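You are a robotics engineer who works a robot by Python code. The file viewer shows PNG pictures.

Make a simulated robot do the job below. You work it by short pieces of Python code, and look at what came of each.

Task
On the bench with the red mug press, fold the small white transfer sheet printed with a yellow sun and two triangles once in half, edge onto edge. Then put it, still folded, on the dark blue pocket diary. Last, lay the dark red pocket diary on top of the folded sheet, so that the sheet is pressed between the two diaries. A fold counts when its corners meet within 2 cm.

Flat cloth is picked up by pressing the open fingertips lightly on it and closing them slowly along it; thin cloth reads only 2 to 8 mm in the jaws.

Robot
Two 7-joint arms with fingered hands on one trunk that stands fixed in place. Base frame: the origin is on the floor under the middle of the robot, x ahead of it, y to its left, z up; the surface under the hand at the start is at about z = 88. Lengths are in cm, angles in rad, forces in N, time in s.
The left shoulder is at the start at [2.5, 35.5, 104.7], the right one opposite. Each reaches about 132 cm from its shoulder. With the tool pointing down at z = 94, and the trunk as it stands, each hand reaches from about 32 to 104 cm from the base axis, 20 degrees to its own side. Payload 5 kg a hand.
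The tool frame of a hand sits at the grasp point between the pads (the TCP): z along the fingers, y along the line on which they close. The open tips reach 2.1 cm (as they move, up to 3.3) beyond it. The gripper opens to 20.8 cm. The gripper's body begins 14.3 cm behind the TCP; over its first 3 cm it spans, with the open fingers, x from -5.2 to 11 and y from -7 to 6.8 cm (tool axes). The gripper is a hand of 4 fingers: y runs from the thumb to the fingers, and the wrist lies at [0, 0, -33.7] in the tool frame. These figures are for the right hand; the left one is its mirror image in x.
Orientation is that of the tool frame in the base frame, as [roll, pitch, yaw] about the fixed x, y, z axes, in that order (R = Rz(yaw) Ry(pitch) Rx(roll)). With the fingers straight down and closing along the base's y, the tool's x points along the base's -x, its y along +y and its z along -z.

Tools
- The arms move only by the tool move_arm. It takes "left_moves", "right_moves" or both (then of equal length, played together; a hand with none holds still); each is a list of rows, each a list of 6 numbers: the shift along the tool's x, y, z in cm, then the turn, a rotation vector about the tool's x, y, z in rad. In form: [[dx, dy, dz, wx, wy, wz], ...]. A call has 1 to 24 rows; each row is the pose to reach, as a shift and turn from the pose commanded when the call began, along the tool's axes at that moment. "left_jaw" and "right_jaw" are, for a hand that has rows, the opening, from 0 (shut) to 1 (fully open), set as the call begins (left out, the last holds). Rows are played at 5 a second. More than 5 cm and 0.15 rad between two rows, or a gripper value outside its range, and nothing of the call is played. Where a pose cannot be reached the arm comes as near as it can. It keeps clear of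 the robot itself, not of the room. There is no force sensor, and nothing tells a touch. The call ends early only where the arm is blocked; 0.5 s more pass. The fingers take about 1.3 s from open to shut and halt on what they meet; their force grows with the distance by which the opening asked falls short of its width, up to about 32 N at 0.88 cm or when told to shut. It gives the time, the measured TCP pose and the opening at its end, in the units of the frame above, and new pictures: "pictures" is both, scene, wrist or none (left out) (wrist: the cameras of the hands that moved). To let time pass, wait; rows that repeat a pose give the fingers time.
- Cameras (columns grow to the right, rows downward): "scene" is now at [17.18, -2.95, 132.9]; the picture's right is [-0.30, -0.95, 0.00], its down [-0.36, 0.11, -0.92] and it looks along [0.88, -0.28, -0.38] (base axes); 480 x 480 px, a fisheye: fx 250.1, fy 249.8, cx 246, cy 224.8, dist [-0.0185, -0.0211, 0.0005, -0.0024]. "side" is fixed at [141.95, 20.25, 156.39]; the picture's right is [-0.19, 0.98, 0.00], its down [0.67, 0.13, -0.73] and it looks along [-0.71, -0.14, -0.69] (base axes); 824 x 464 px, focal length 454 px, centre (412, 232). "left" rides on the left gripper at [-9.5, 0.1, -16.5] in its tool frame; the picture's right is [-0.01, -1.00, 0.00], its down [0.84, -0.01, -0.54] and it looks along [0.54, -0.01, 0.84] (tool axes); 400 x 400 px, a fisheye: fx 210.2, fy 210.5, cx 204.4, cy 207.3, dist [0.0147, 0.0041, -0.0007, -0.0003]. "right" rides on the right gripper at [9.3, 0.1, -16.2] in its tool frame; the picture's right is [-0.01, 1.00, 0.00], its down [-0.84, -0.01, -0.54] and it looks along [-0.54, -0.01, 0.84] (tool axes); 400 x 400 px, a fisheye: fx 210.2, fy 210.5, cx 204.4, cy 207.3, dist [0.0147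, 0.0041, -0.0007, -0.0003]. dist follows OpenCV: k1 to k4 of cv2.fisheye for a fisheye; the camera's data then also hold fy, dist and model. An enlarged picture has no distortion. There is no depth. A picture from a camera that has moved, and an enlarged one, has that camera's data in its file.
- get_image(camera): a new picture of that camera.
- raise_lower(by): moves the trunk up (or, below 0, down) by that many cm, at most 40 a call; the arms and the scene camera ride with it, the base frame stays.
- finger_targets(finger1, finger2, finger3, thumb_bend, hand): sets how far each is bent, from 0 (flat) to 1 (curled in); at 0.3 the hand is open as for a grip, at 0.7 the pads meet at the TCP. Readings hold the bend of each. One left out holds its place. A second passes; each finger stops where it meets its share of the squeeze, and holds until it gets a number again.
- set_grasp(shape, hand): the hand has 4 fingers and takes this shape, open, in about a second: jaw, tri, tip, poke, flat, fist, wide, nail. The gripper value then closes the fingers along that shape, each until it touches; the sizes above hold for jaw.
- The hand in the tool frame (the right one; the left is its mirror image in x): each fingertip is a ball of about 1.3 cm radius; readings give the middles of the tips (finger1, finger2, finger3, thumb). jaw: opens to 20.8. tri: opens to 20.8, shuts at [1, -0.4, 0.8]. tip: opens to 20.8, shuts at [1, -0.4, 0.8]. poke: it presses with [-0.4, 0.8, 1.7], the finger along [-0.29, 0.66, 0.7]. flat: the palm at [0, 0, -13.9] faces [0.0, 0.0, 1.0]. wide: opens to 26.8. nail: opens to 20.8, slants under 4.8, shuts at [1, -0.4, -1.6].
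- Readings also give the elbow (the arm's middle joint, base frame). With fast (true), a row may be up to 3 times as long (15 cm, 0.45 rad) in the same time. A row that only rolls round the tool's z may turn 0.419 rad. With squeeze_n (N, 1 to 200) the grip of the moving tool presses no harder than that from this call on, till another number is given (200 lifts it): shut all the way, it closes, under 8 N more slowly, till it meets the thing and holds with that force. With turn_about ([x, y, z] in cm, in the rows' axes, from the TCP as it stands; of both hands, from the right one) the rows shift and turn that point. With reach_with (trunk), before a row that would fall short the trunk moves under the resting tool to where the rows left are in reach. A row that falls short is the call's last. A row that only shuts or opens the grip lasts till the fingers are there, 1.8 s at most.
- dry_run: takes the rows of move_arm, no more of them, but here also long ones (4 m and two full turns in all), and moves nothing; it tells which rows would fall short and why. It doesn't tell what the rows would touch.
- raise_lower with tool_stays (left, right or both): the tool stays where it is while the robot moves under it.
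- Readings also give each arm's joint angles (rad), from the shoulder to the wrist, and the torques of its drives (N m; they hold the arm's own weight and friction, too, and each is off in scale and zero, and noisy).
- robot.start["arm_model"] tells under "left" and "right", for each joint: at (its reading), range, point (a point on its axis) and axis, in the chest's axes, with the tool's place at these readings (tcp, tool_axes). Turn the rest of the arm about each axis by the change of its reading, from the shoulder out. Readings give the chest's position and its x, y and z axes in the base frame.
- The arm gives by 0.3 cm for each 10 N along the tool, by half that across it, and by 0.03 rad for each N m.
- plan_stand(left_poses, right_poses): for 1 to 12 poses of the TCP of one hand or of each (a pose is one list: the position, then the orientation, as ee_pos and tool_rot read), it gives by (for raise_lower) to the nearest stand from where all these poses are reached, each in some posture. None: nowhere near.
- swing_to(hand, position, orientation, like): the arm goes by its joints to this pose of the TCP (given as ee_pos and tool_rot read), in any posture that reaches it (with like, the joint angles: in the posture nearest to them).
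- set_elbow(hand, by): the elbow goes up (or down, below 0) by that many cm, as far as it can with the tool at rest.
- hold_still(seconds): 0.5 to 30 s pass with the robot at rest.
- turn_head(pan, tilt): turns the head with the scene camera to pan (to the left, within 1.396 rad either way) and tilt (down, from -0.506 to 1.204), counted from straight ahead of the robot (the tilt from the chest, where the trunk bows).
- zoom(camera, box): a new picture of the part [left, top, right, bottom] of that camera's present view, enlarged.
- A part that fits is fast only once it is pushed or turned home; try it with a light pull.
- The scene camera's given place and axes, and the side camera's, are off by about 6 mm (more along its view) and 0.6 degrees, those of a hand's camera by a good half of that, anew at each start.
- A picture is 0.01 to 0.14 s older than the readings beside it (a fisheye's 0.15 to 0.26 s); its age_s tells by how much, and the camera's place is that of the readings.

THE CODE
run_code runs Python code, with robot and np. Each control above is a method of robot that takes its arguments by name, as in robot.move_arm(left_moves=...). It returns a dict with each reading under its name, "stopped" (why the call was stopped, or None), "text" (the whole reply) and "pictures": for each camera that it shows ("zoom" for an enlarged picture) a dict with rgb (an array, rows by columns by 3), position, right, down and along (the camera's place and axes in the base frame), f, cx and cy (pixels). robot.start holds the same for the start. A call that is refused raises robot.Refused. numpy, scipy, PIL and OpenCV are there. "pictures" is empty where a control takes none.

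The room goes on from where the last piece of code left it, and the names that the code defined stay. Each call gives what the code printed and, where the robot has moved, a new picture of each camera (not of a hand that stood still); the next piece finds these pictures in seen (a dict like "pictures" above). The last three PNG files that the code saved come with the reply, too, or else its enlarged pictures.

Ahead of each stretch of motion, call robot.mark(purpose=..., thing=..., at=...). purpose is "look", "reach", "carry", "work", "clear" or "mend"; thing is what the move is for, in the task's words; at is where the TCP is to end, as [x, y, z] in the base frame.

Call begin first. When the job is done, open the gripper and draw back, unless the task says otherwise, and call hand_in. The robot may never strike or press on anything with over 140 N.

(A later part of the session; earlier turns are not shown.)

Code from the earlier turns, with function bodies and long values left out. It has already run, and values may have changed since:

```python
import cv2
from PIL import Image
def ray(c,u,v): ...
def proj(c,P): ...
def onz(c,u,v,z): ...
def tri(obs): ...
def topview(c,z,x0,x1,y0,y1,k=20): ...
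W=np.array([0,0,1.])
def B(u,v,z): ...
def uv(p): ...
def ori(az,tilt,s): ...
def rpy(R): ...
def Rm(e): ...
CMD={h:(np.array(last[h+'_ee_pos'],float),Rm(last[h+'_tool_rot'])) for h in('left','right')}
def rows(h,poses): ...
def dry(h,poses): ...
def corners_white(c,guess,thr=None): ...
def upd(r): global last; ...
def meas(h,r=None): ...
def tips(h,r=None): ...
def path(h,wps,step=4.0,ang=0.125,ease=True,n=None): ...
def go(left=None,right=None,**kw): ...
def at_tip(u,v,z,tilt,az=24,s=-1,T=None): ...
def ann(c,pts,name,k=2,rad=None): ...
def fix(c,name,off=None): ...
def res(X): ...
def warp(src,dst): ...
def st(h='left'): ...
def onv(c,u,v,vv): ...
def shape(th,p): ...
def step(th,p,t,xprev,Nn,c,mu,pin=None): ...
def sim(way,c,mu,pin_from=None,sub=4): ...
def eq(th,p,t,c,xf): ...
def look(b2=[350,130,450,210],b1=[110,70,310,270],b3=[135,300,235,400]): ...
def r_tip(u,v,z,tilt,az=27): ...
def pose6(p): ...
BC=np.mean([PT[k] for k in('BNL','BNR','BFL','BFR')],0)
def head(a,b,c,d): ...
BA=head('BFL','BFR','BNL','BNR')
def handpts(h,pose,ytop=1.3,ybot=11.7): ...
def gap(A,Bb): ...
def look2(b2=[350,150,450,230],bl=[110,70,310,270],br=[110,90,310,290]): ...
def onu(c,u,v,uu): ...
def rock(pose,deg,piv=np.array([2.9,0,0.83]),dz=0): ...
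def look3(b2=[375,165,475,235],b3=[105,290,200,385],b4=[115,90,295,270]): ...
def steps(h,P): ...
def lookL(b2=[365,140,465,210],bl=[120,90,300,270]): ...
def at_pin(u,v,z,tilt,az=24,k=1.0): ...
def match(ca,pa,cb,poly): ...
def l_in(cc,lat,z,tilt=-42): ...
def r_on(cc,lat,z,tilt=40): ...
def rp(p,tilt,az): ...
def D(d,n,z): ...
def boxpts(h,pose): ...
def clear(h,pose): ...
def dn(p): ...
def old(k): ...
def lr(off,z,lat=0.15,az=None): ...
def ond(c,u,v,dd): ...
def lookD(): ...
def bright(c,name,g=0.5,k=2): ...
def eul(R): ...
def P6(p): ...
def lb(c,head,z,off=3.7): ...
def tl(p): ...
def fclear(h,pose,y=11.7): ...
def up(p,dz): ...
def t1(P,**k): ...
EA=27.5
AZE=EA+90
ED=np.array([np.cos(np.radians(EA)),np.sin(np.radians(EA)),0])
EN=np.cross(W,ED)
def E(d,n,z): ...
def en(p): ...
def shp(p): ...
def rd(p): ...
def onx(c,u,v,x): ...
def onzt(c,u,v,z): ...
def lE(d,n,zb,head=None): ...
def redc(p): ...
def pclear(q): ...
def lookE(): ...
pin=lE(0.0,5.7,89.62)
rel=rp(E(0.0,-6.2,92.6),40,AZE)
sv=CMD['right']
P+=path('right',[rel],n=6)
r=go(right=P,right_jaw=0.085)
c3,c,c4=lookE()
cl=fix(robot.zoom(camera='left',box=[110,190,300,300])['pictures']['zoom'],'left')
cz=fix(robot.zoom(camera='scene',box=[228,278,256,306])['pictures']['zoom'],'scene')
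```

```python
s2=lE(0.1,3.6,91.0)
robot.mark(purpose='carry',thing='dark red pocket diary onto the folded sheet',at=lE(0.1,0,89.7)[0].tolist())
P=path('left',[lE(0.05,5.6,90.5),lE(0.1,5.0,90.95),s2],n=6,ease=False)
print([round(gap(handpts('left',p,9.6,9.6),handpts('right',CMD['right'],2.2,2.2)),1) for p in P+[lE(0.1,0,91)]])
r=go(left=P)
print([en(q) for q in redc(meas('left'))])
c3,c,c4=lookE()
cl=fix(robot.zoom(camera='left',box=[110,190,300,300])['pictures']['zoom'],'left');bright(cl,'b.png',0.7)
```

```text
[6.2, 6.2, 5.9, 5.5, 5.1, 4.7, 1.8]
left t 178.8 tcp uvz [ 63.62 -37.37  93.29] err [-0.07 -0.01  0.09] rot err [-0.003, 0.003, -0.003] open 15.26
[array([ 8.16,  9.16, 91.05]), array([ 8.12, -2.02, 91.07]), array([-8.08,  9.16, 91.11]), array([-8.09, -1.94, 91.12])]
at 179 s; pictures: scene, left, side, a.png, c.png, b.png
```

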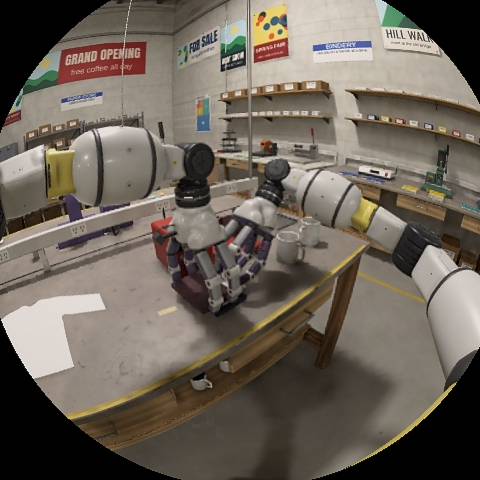

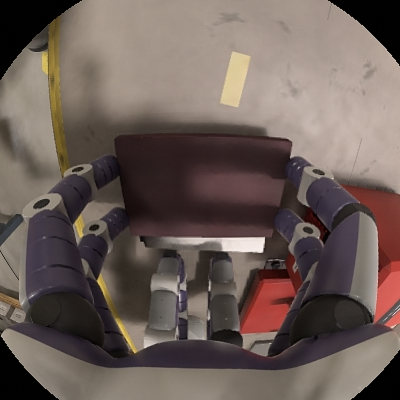

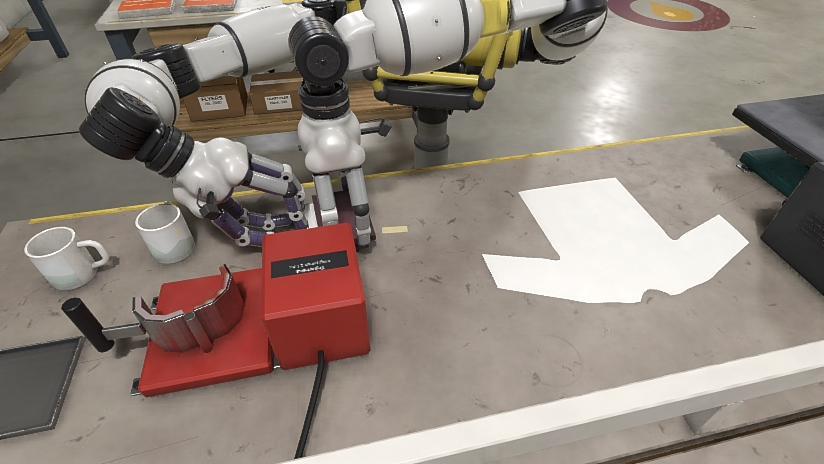

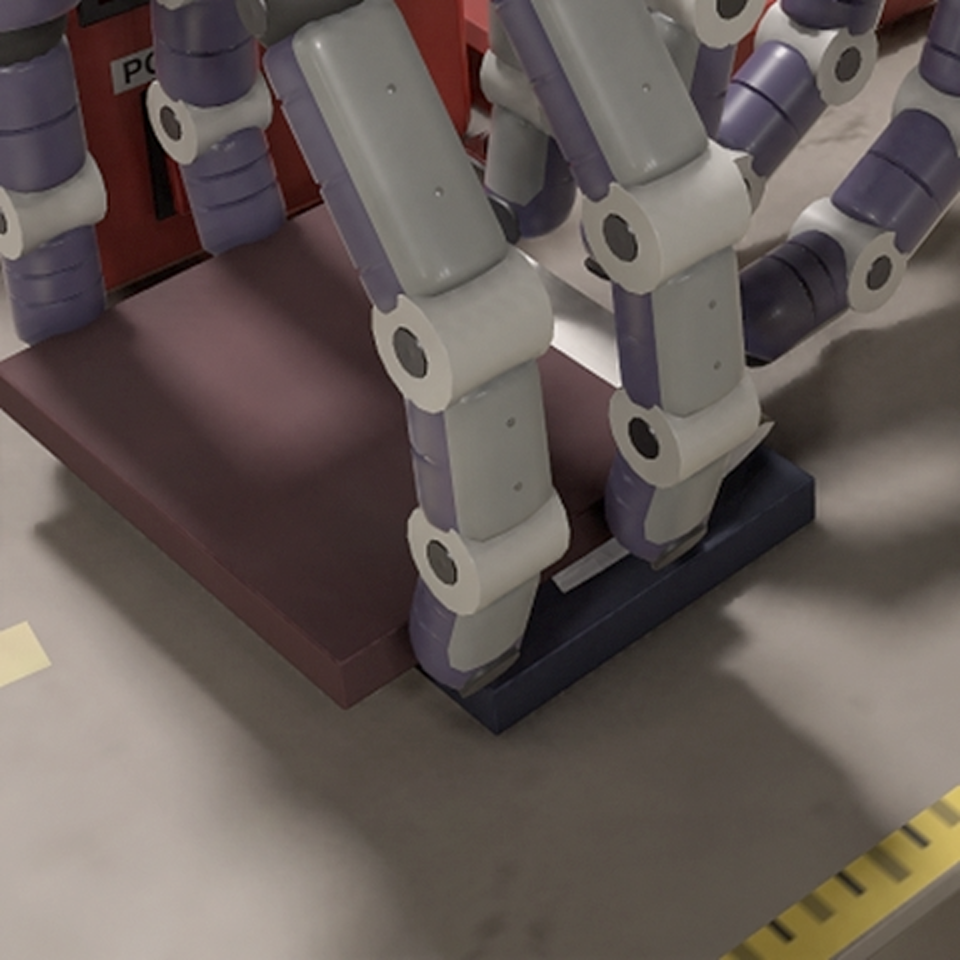

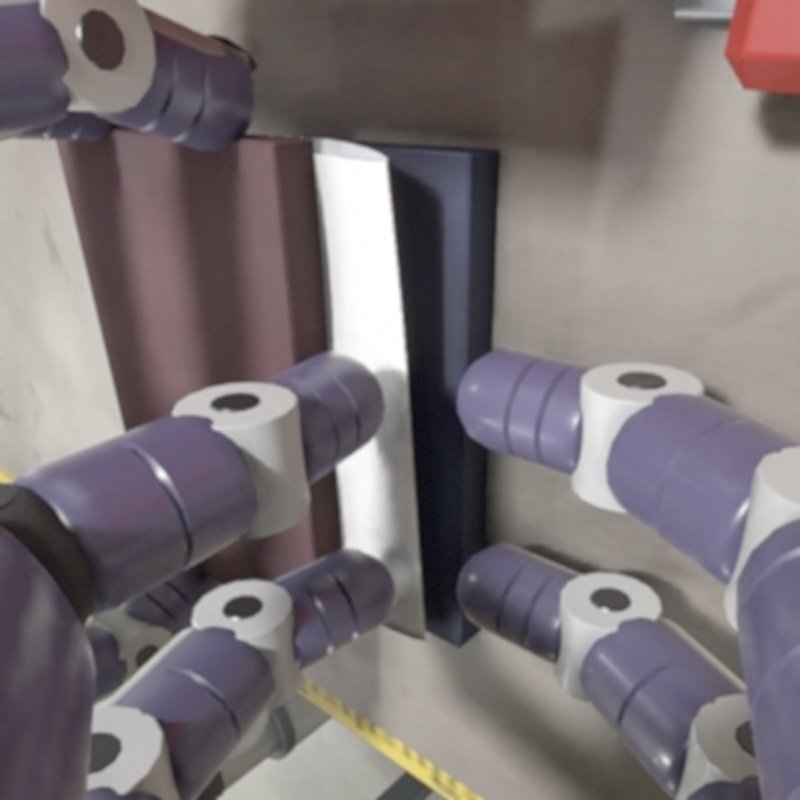

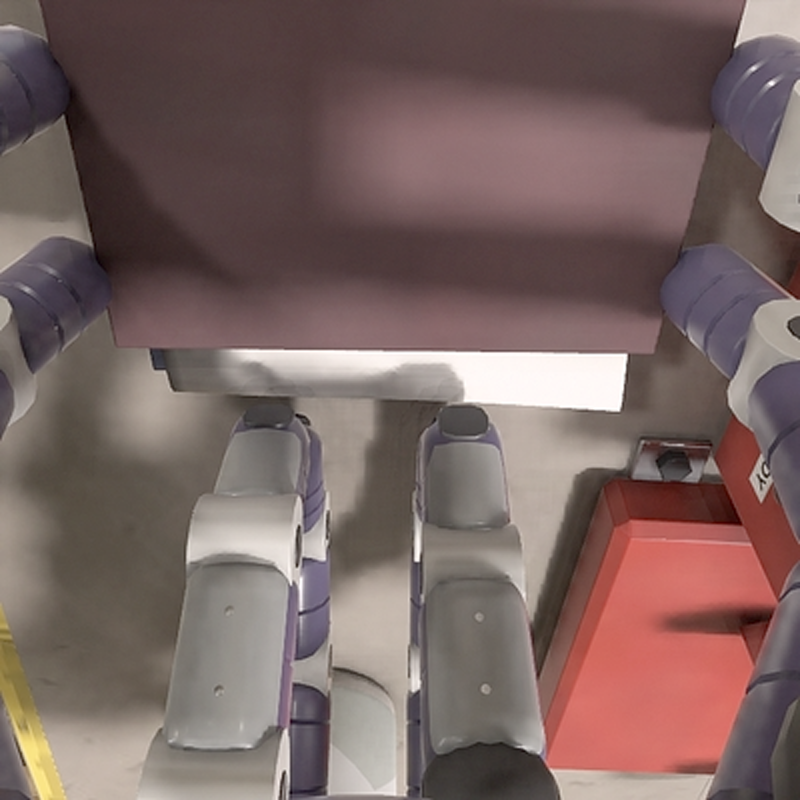

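```python
print('near corners',en(onz(c3,553/2,578/2,90.3)),en(onz(c3,563/2,592/2,89.9)))
dn_=lE(0.1,-0.15,89.55)
PL=[CMD['left']]+path('left',[lE(0.1,2.4,91.55),lE(0.1,0.3,91.65),lE(0.1,-0.15,91.0),dn_],n=12)
back=rp(E(-1.0,-11.5,101.5),33,AZE)
PR=path('right',[rp(E(-0.3,-9.0,95.2),38,AZE),back],n=8);PR+=[PR[-1]]*5
print(steps('left',PL),steps('right',PR))
for a,b in zip(PL,PR):
    q,rad=handpts('right',b,2.2,2.2);k=redc(a);c0=k.mean(0)+0.67*W;loc=np.abs(np.c_[(q-c0)@ED,(q-c0)@EN,(q-c0)[:,2]])-np.array([8.05,5.55,0.67])
    print(round(gap(handpts('left',a,9.6,9.6),(q,rad)),1),round((np.linalg.norm(np.maximum(loc,0),axis=1)-rad).min(),1),clear('right',b),fclear('left',a,9.6)[0])
t=robot.dry_run(left_moves=rows('left',PL),right_moves=rows('right',PR))['text'];print(t[:200])
```

```text
near corners [-6.79  2.51 90.3 ] [-6.99  2.38 89.9 ]
(np.float64(0.6), 0.0) (np.float64(1.7), 0.021)
5.0 2.4 (np.float64(4.4), np.float64(6.0)) 2.3
5.4 3.5 (np.float64(4.4), np.float64(7.2)) 2.3
5.7 4.6 (np.float64(4.6), np.float64(8.6)) 2.3
5.5 5.6 (np.float64(5.8), np.float64(10.0)) 2.2
5.2 6.6 (np.float64(7.3), np.float64(11.4)) 2.2
4.7 7.8 (np.float64(9.1), np.float64(12.9)) 2.2
4.0 8.8 (np.float64(10.7), np.float64(14.2)) 2.1
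3.5 9.3 (np.float64(11.5), np.float64(14.8)) 2.1
3.1 9.4 (np.float64(11.5), np.float64(14.8)) 2.1
2.9 9.8 (np.float64(11.5), np.float64(14.8)) 2.1
2.8 10.2 (np.float64(11.5), np.float64(14.8)) 2.1
2.7 10.6 (np.float64(11.5), np.float64(14.8)) 2.1
2.7 10.8 (np.float64(11.5), np.float64(14.8)) 2.1
every row is in reach
left fingertips at the last pose, as now bent (base frame): [[65.9, -13.1, 90.9], [68.6, -18.3, 91.0], [84.5, -10.0, 91.0], [81.8, -4.7, 90.9]]
right fingertips at the last pose,
at 179 s; pictures: scene, side
```

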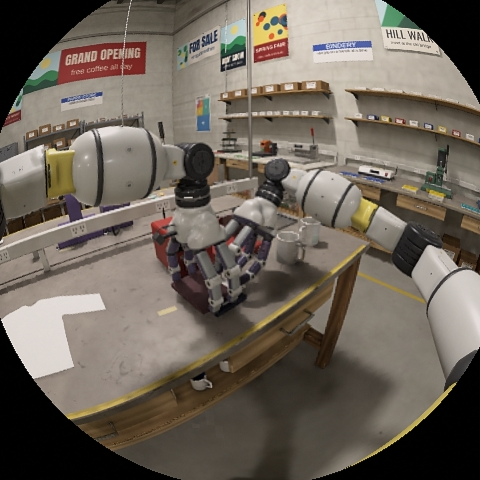

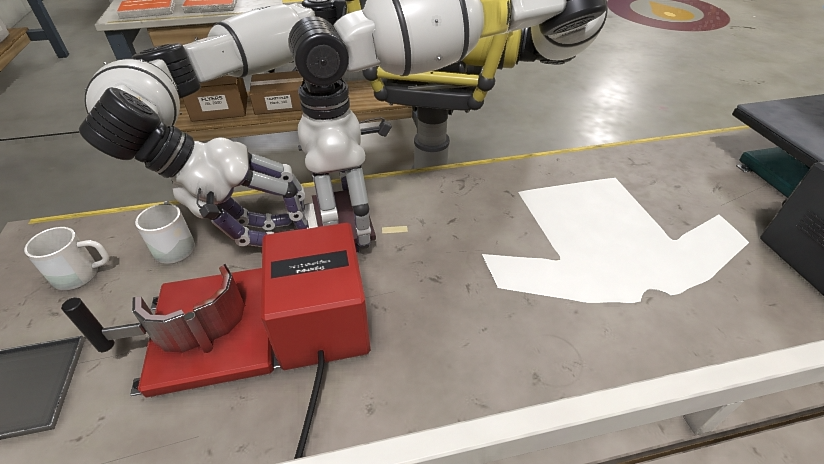

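```python
back=rp(E(-1.0,-14.5,102.5),33,AZE)
PR=path('right',[rp(E(-0.3,-9.2,95.5),38,AZE),back],n=9);PR+=[PR[-1]]*4
print(min(gap(handpts('left',a,9.6,9.6),handpts('right',b,2.2,2.2)) for a,b in zip(PL,PR)),min(min(clear('right',b)) for b in PR))
q,rad=handpts('right',back,2.2,2.2);q=np.array([uv(a) for a in q]);print((np.hypot(np.maximum(np.hypot(q[:,0]-62.9,q[:,1]+72.3)-4.4,0),np.maximum(q[:,2]-98.4,0))-rad).min())
robot.mark(purpose='carry',thing='dark red pocket diary onto the folded sheet',at=dn_[0].tolist())
r=go(left=PL,right=PR)
print([en(q) for q in redc(meas('left'))]);st('left')
c3=fix(robot.zoom(camera='scene',box=[180,255,265,330])['pictures']['zoom'],'scene');bright(c3,'a.png',0.7)
c4=fix(robot.zoom(camera='right',box=[110,80,270,240])['pictures']['zoom'],'right');bright(c4,'c.png',0.7)
cl=fix(robot.zoom(camera='left',box=[80,100,340,320])['pictures']['zoom'],'left');bright(cl,'b.png',0.7)
```

```text
4.943239105131311 4.5
5.826068276674454
left t 182.2 tcp uvz [ 63.72 -41.05  91.9 ] err [-0.19  0.05  0.15] rot err [-0.004, -0.003, -0.007] open 15.26
right t 182.2 tcp uvz [ 63.31 -56.26 103.06] err [ 0.21 -0.04 -0.09] rot err [0.002, -0.001, -0.001] open 1.93
[array([ 8.06,  5.43, 89.68]), array([ 7.98, -5.74, 89.73]), array([-8.17,  5.5 , 89.67]), array([-8.23, -5.6 , 89.72])]
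[0.41, 0.41, 0.4, 0.41] [[-2.88, 8.75, 0.9], [2.85, 8.79, 0.76], [2.94, -9.23, 0.81], [-3.01, -9.23, 0.86]] tq [66.8, 9.32, 17.7, -11.95, 0.84, -0.79, 1.05]
[[ 54.82 -38.67  90.98]
 [ 55.11 -44.4   91.15]
 [ 73.11 -43.46  91.11]
 [ 72.77 -37.52  91.03]]
at 182 s; pictures: scene, right, left, side, a.png, c.png, b.png
```

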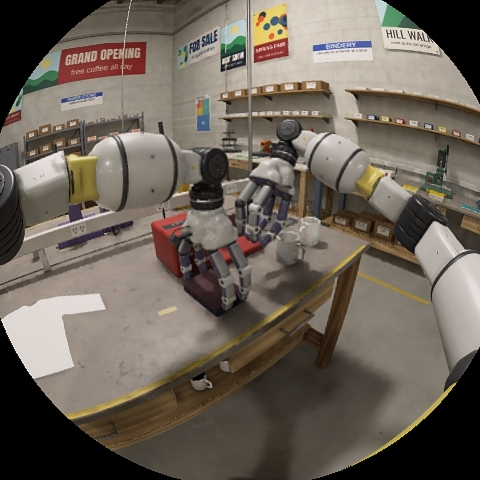

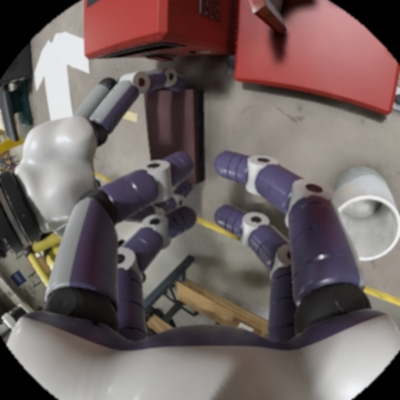

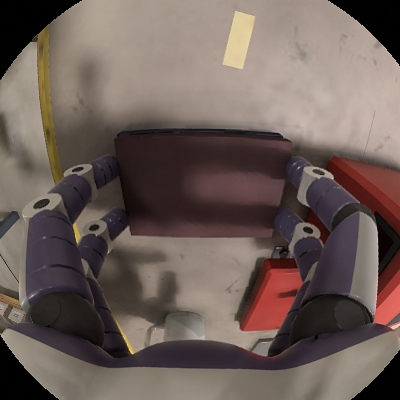

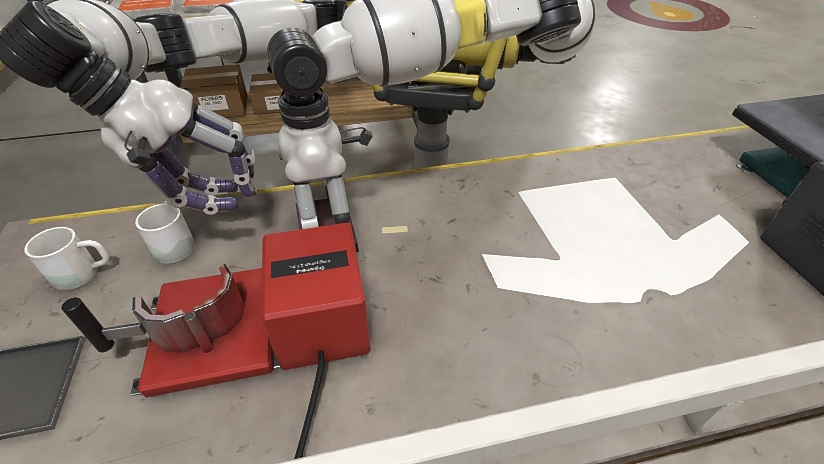

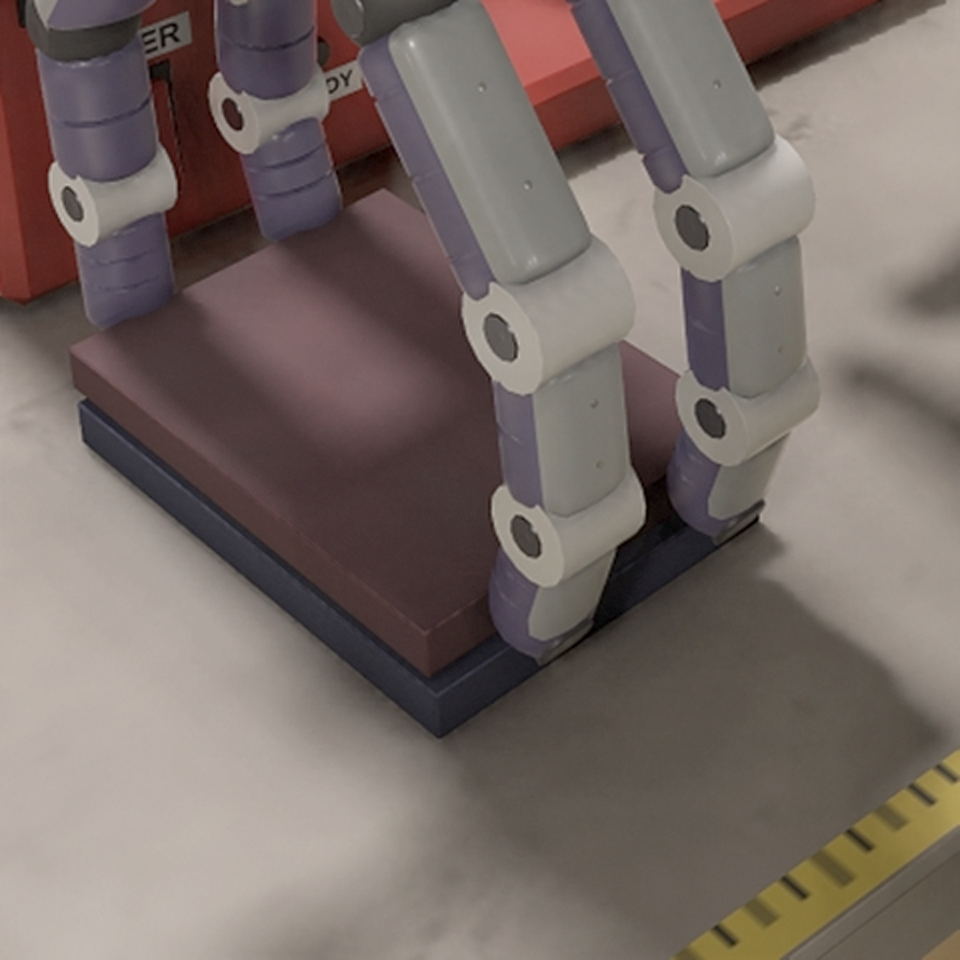

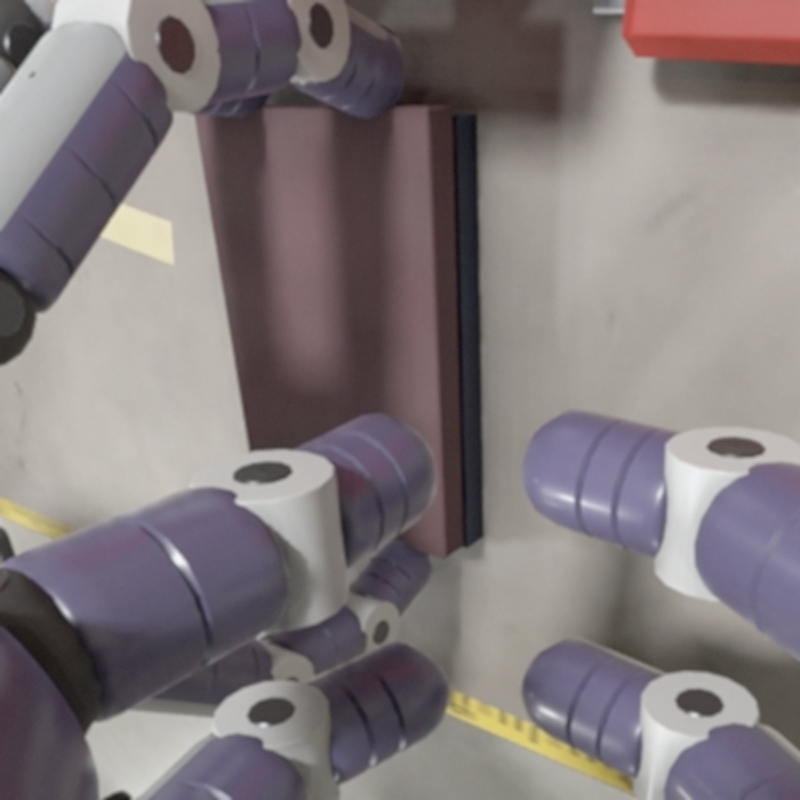

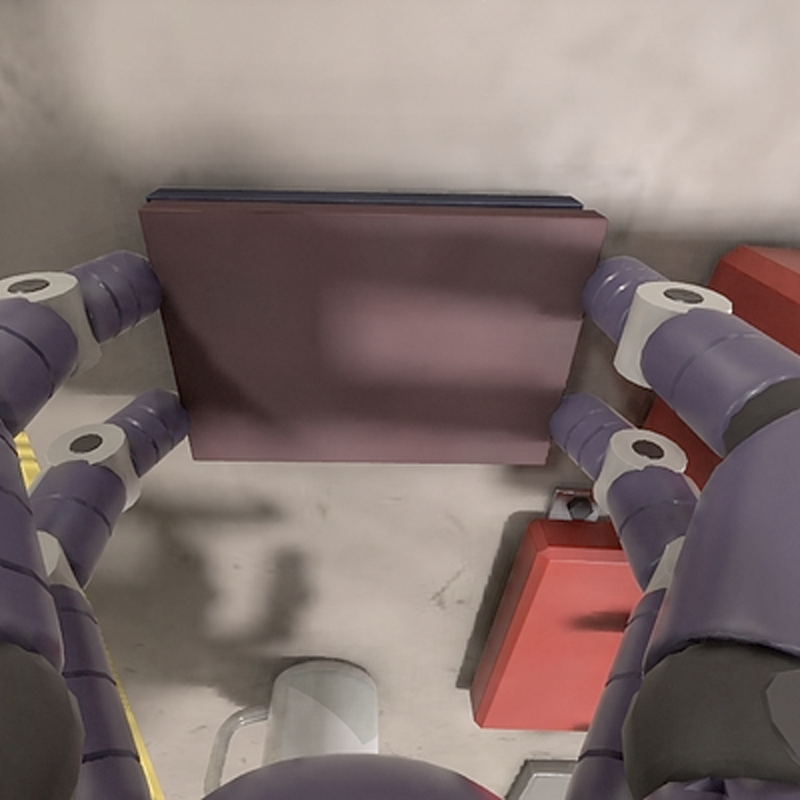

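```python
l0=CMD['left']
endL=(E(-9,15,104),ori(EA-8,0,-1))
PL=[l0]*3+path('left',[(l0[0]+2.5*W,l0[1]),(l0[0]+6*W-1.5*ED+1.5*EN,l0[1]),endL],n=12)
endR=rp(E(-14,-18,108),30,AZE-6)
PR=path('right',[rp(E(-4,-15.5,105.5),32,AZE-1),endR],n=10);PR+=[PR[-1]]*5
def mugc(pose,y):
    q,rad=handpts('right',pose,y,y);q=np.array([uv(a) for a in q]);return round(float((np.hypot(np.maximum(np.hypot(q[:,0]-62.9,q[:,1]+72.3)-4.4,0),np.maximum(q[:,2]-98.4,0))-rad).min()),1)
G=[(round(gap(handpts('left',a,10,10),handpts('right',b,3.9,3.9)),1),mugc(b,3.9),fclear('left',a,10)[0]) for a,b in zip(PL,PR)];print(G,steps('left',PL),steps('right',PR))
t=robot.dry_run(left_moves=rows('left',PL),right_moves=rows('right',PR))['text'];print(t[:100])
if 'short' not in t and min(g[0] for g in G)>2.5 and min(g[1] for g in G)>2.5:
    robot.mark(purpose='clear',thing='dark red pocket diary',at=endL[0].tolist())
    r=go(left=PL,right=PR,left_jaw=0.64,right_jaw=0.25)
    c3=fix(robot.zoom(camera='scene',box=[165,235,265,330])['pictures']['zoom'],'scene');bright(c3,'a.png',0.7)
    c=fix(robot.zoom(camera='side',box=[280,180,390,260])['pictures']['zoom'],'side');bright(c,'b.png',0.7,1.5)
    cl=fix(robot.zoom(camera='left',box=[140,160,340,340])['pictures']['zoom'],'left');bright(cl,'c.png',0.7)
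```

```text
[(4.6, 5.5, 1.7), (4.8, 6.2, 1.7), (5.2, 6.6, 1.7), (5.6, 6.9, 1.7), (6.0, 7.4, 1.7), (7.2, 7.9, 2.4), (8.9, 8.5, 3.5), (10.9, 9.2, 4.6), (12.9, 9.8, 5.6), (14.9, 10.2, 6.7), (16.9, 10.2, 7.9), (19.1, 10.2, 9.2), (21.3, 10.2, 10.8), (23.1, 10.2, 12.4), (24.0, 10.2, 13.3)] (np.float64(2.54), 0.019) (np.float64(1.88), 0.016)
every row is in reach
left fingertips at the last pose, as now bent (base frame): [[51.0, -2.6, 103.
left t 185.7 tcp uvz [ 53.98 -26.66 104.14] err [-0.09 -0.03  0.14] rot err [-0.0, -0.003, -0.001] open 17.38
right t 185.7 tcp uvz [ 50.54 -60.46 108.6 ] err [ 0.26 -0.07 -0.07] rot err [-0.003, -0.0, 0.003] open 5.28
at 186 s; pictures: scene, right, left, side, a.png, b.png, c.png
```

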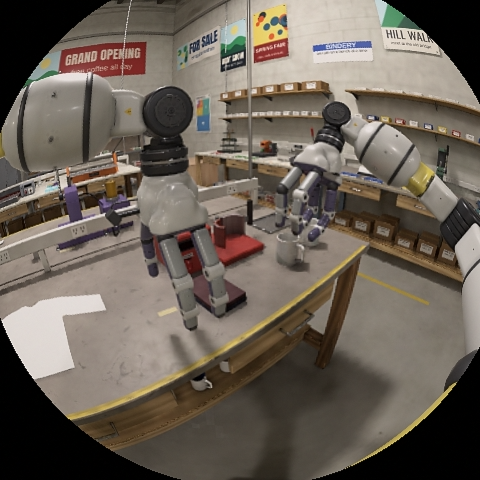

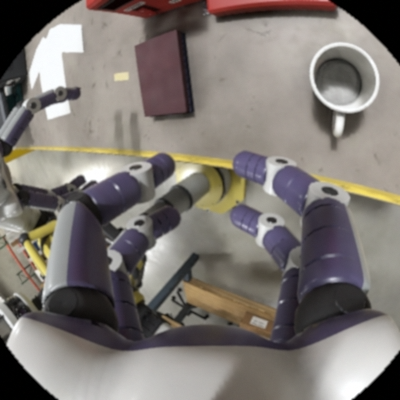

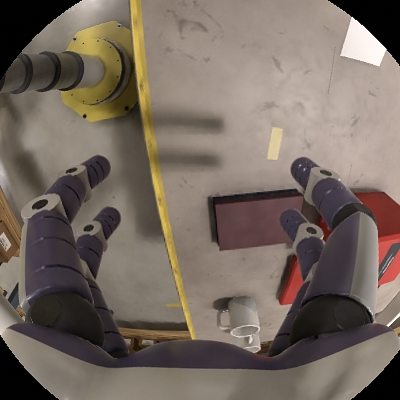

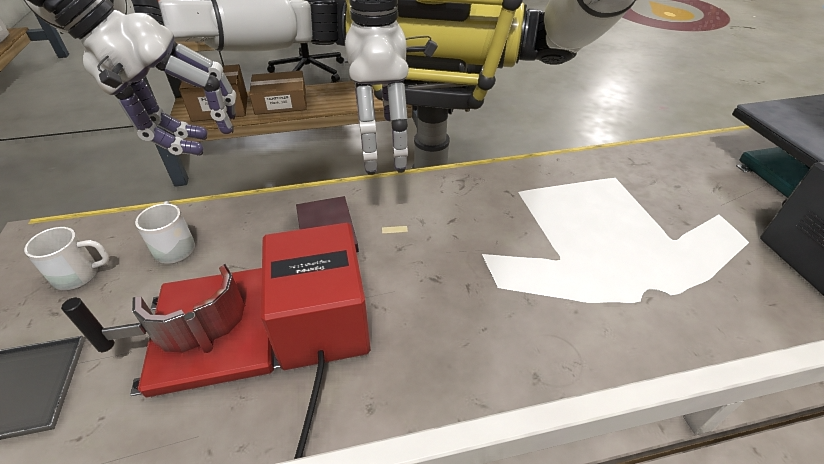

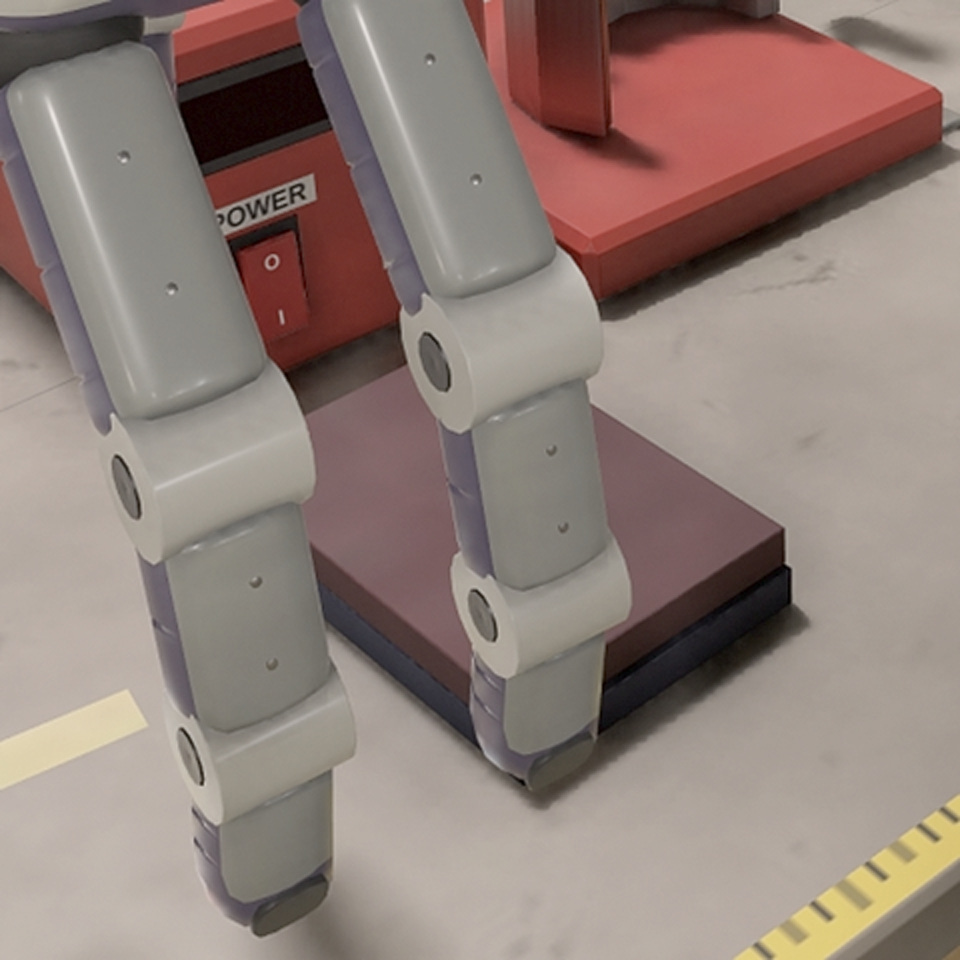

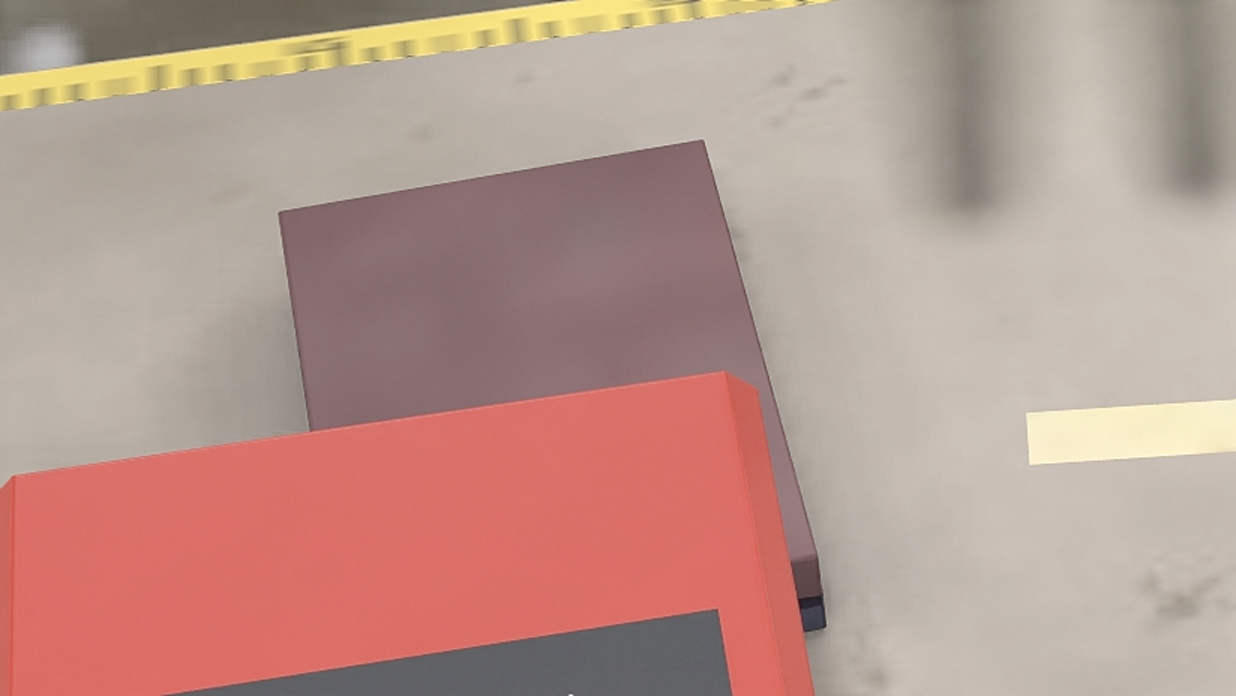

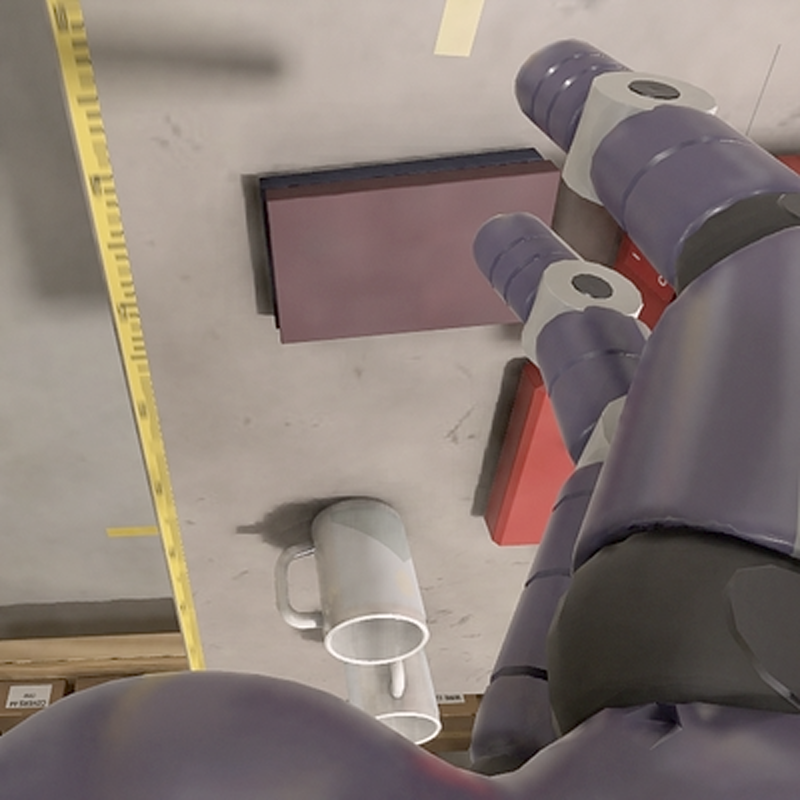

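```python
s0=robot.start['pictures']['side']['rgb'];s1=robot.get_image(camera='side')['pictures']['side']['rgb']
df=np.abs(cv2.GaussianBlur(s0,(3,3),0).astype(int)-cv2.GaussianBlur(s1,(3,3),0).astype(int)).max(2)
Image.fromarray(np.vstack([s0,s1,np.repeat(np.clip(df*3,0,255).astype('u1')[...,None],3,2)])).save('a.png')
c4=fix(robot.zoom(camera='right',box=[115,10,225,130])['pictures']['zoom'],'right');bright(c4,'b.png',0.6)
cz=fix(robot.zoom(camera='scene',box=[180,245,255,320])['pictures']['zoom'],'scene')
print('red near corners',en(onz(c,279/1.5,212/1.5,91.05)),en(onz(c,703/1.5,140/1.5,91.05)),'blue nr',en(onz(c3,791/2,603/2,88.05)))
print('blue shift from start',np.linalg.norm((E(-0.2,0,89.5)-BC)[:2]),'turn',EA-BA)
```

```text
red near corners [-7.97 -5.37 91.05] [-7.85  5.6  91.05] blue nr [-8.05 -5.54 88.05]
blue shift from start 1.3667343168625918 turn -5.777795268487196
at 186 s; pictures: a.png, b.png
```

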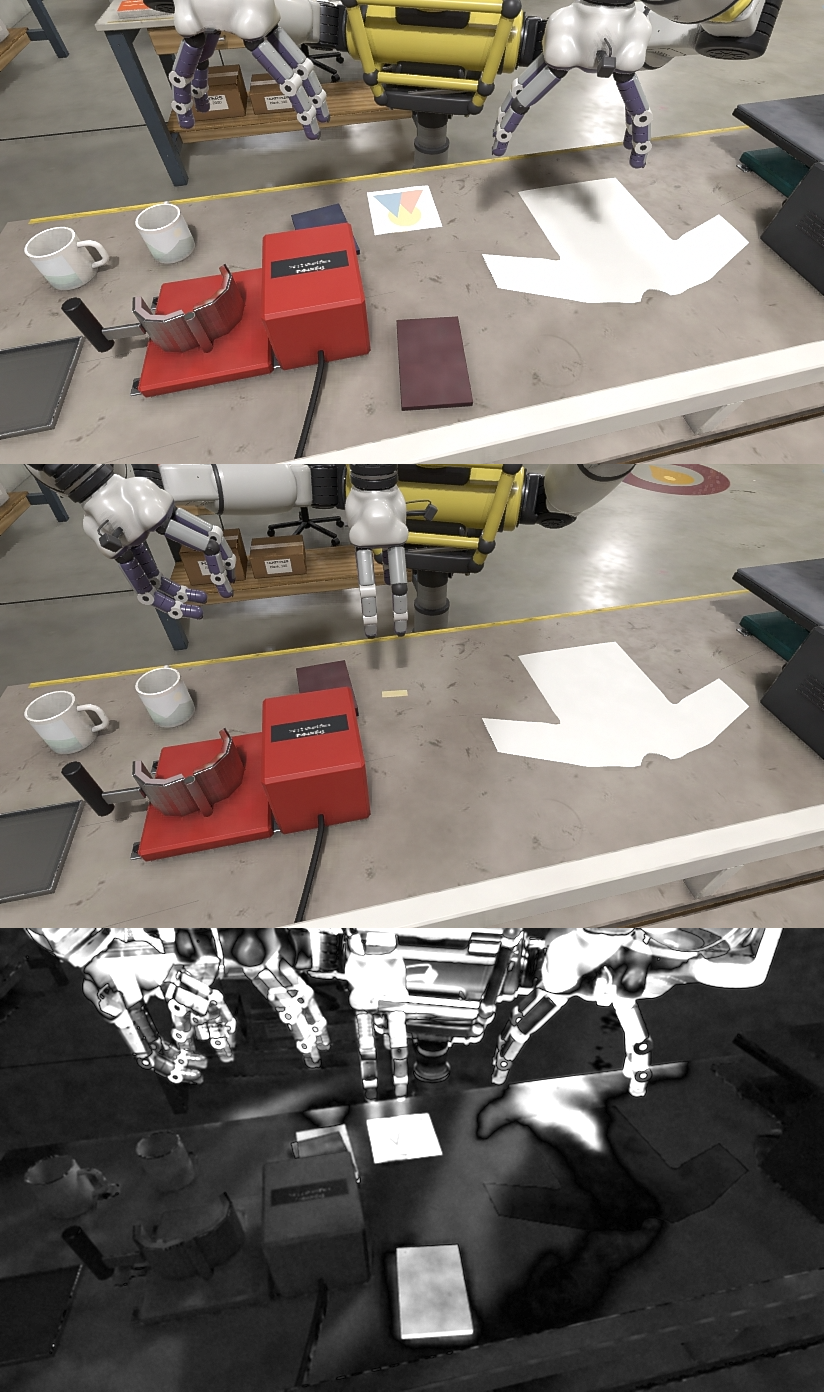

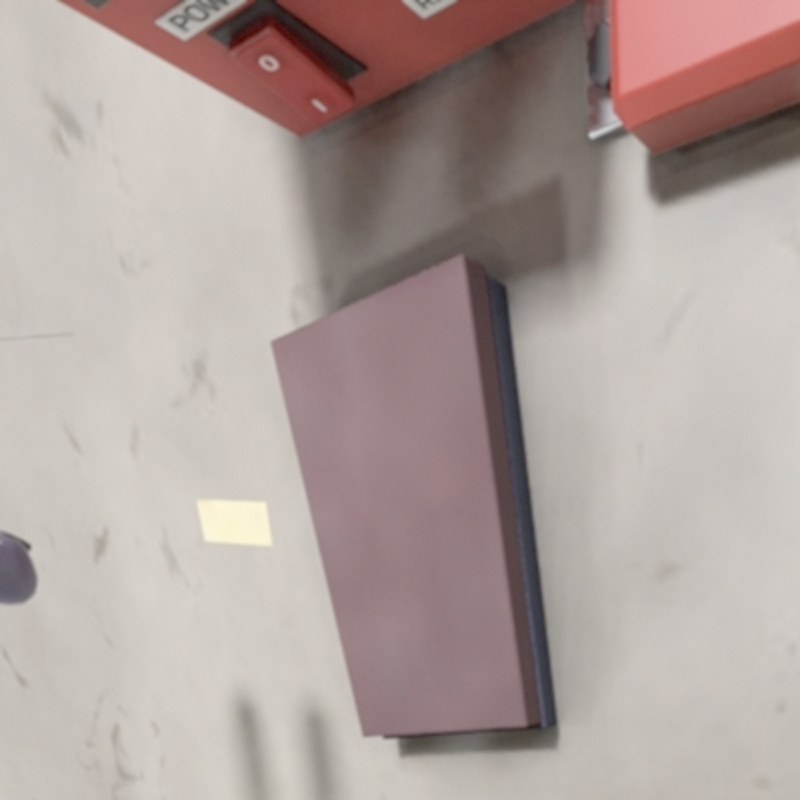

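Request:
hand_in()

```text
Handed in.
```

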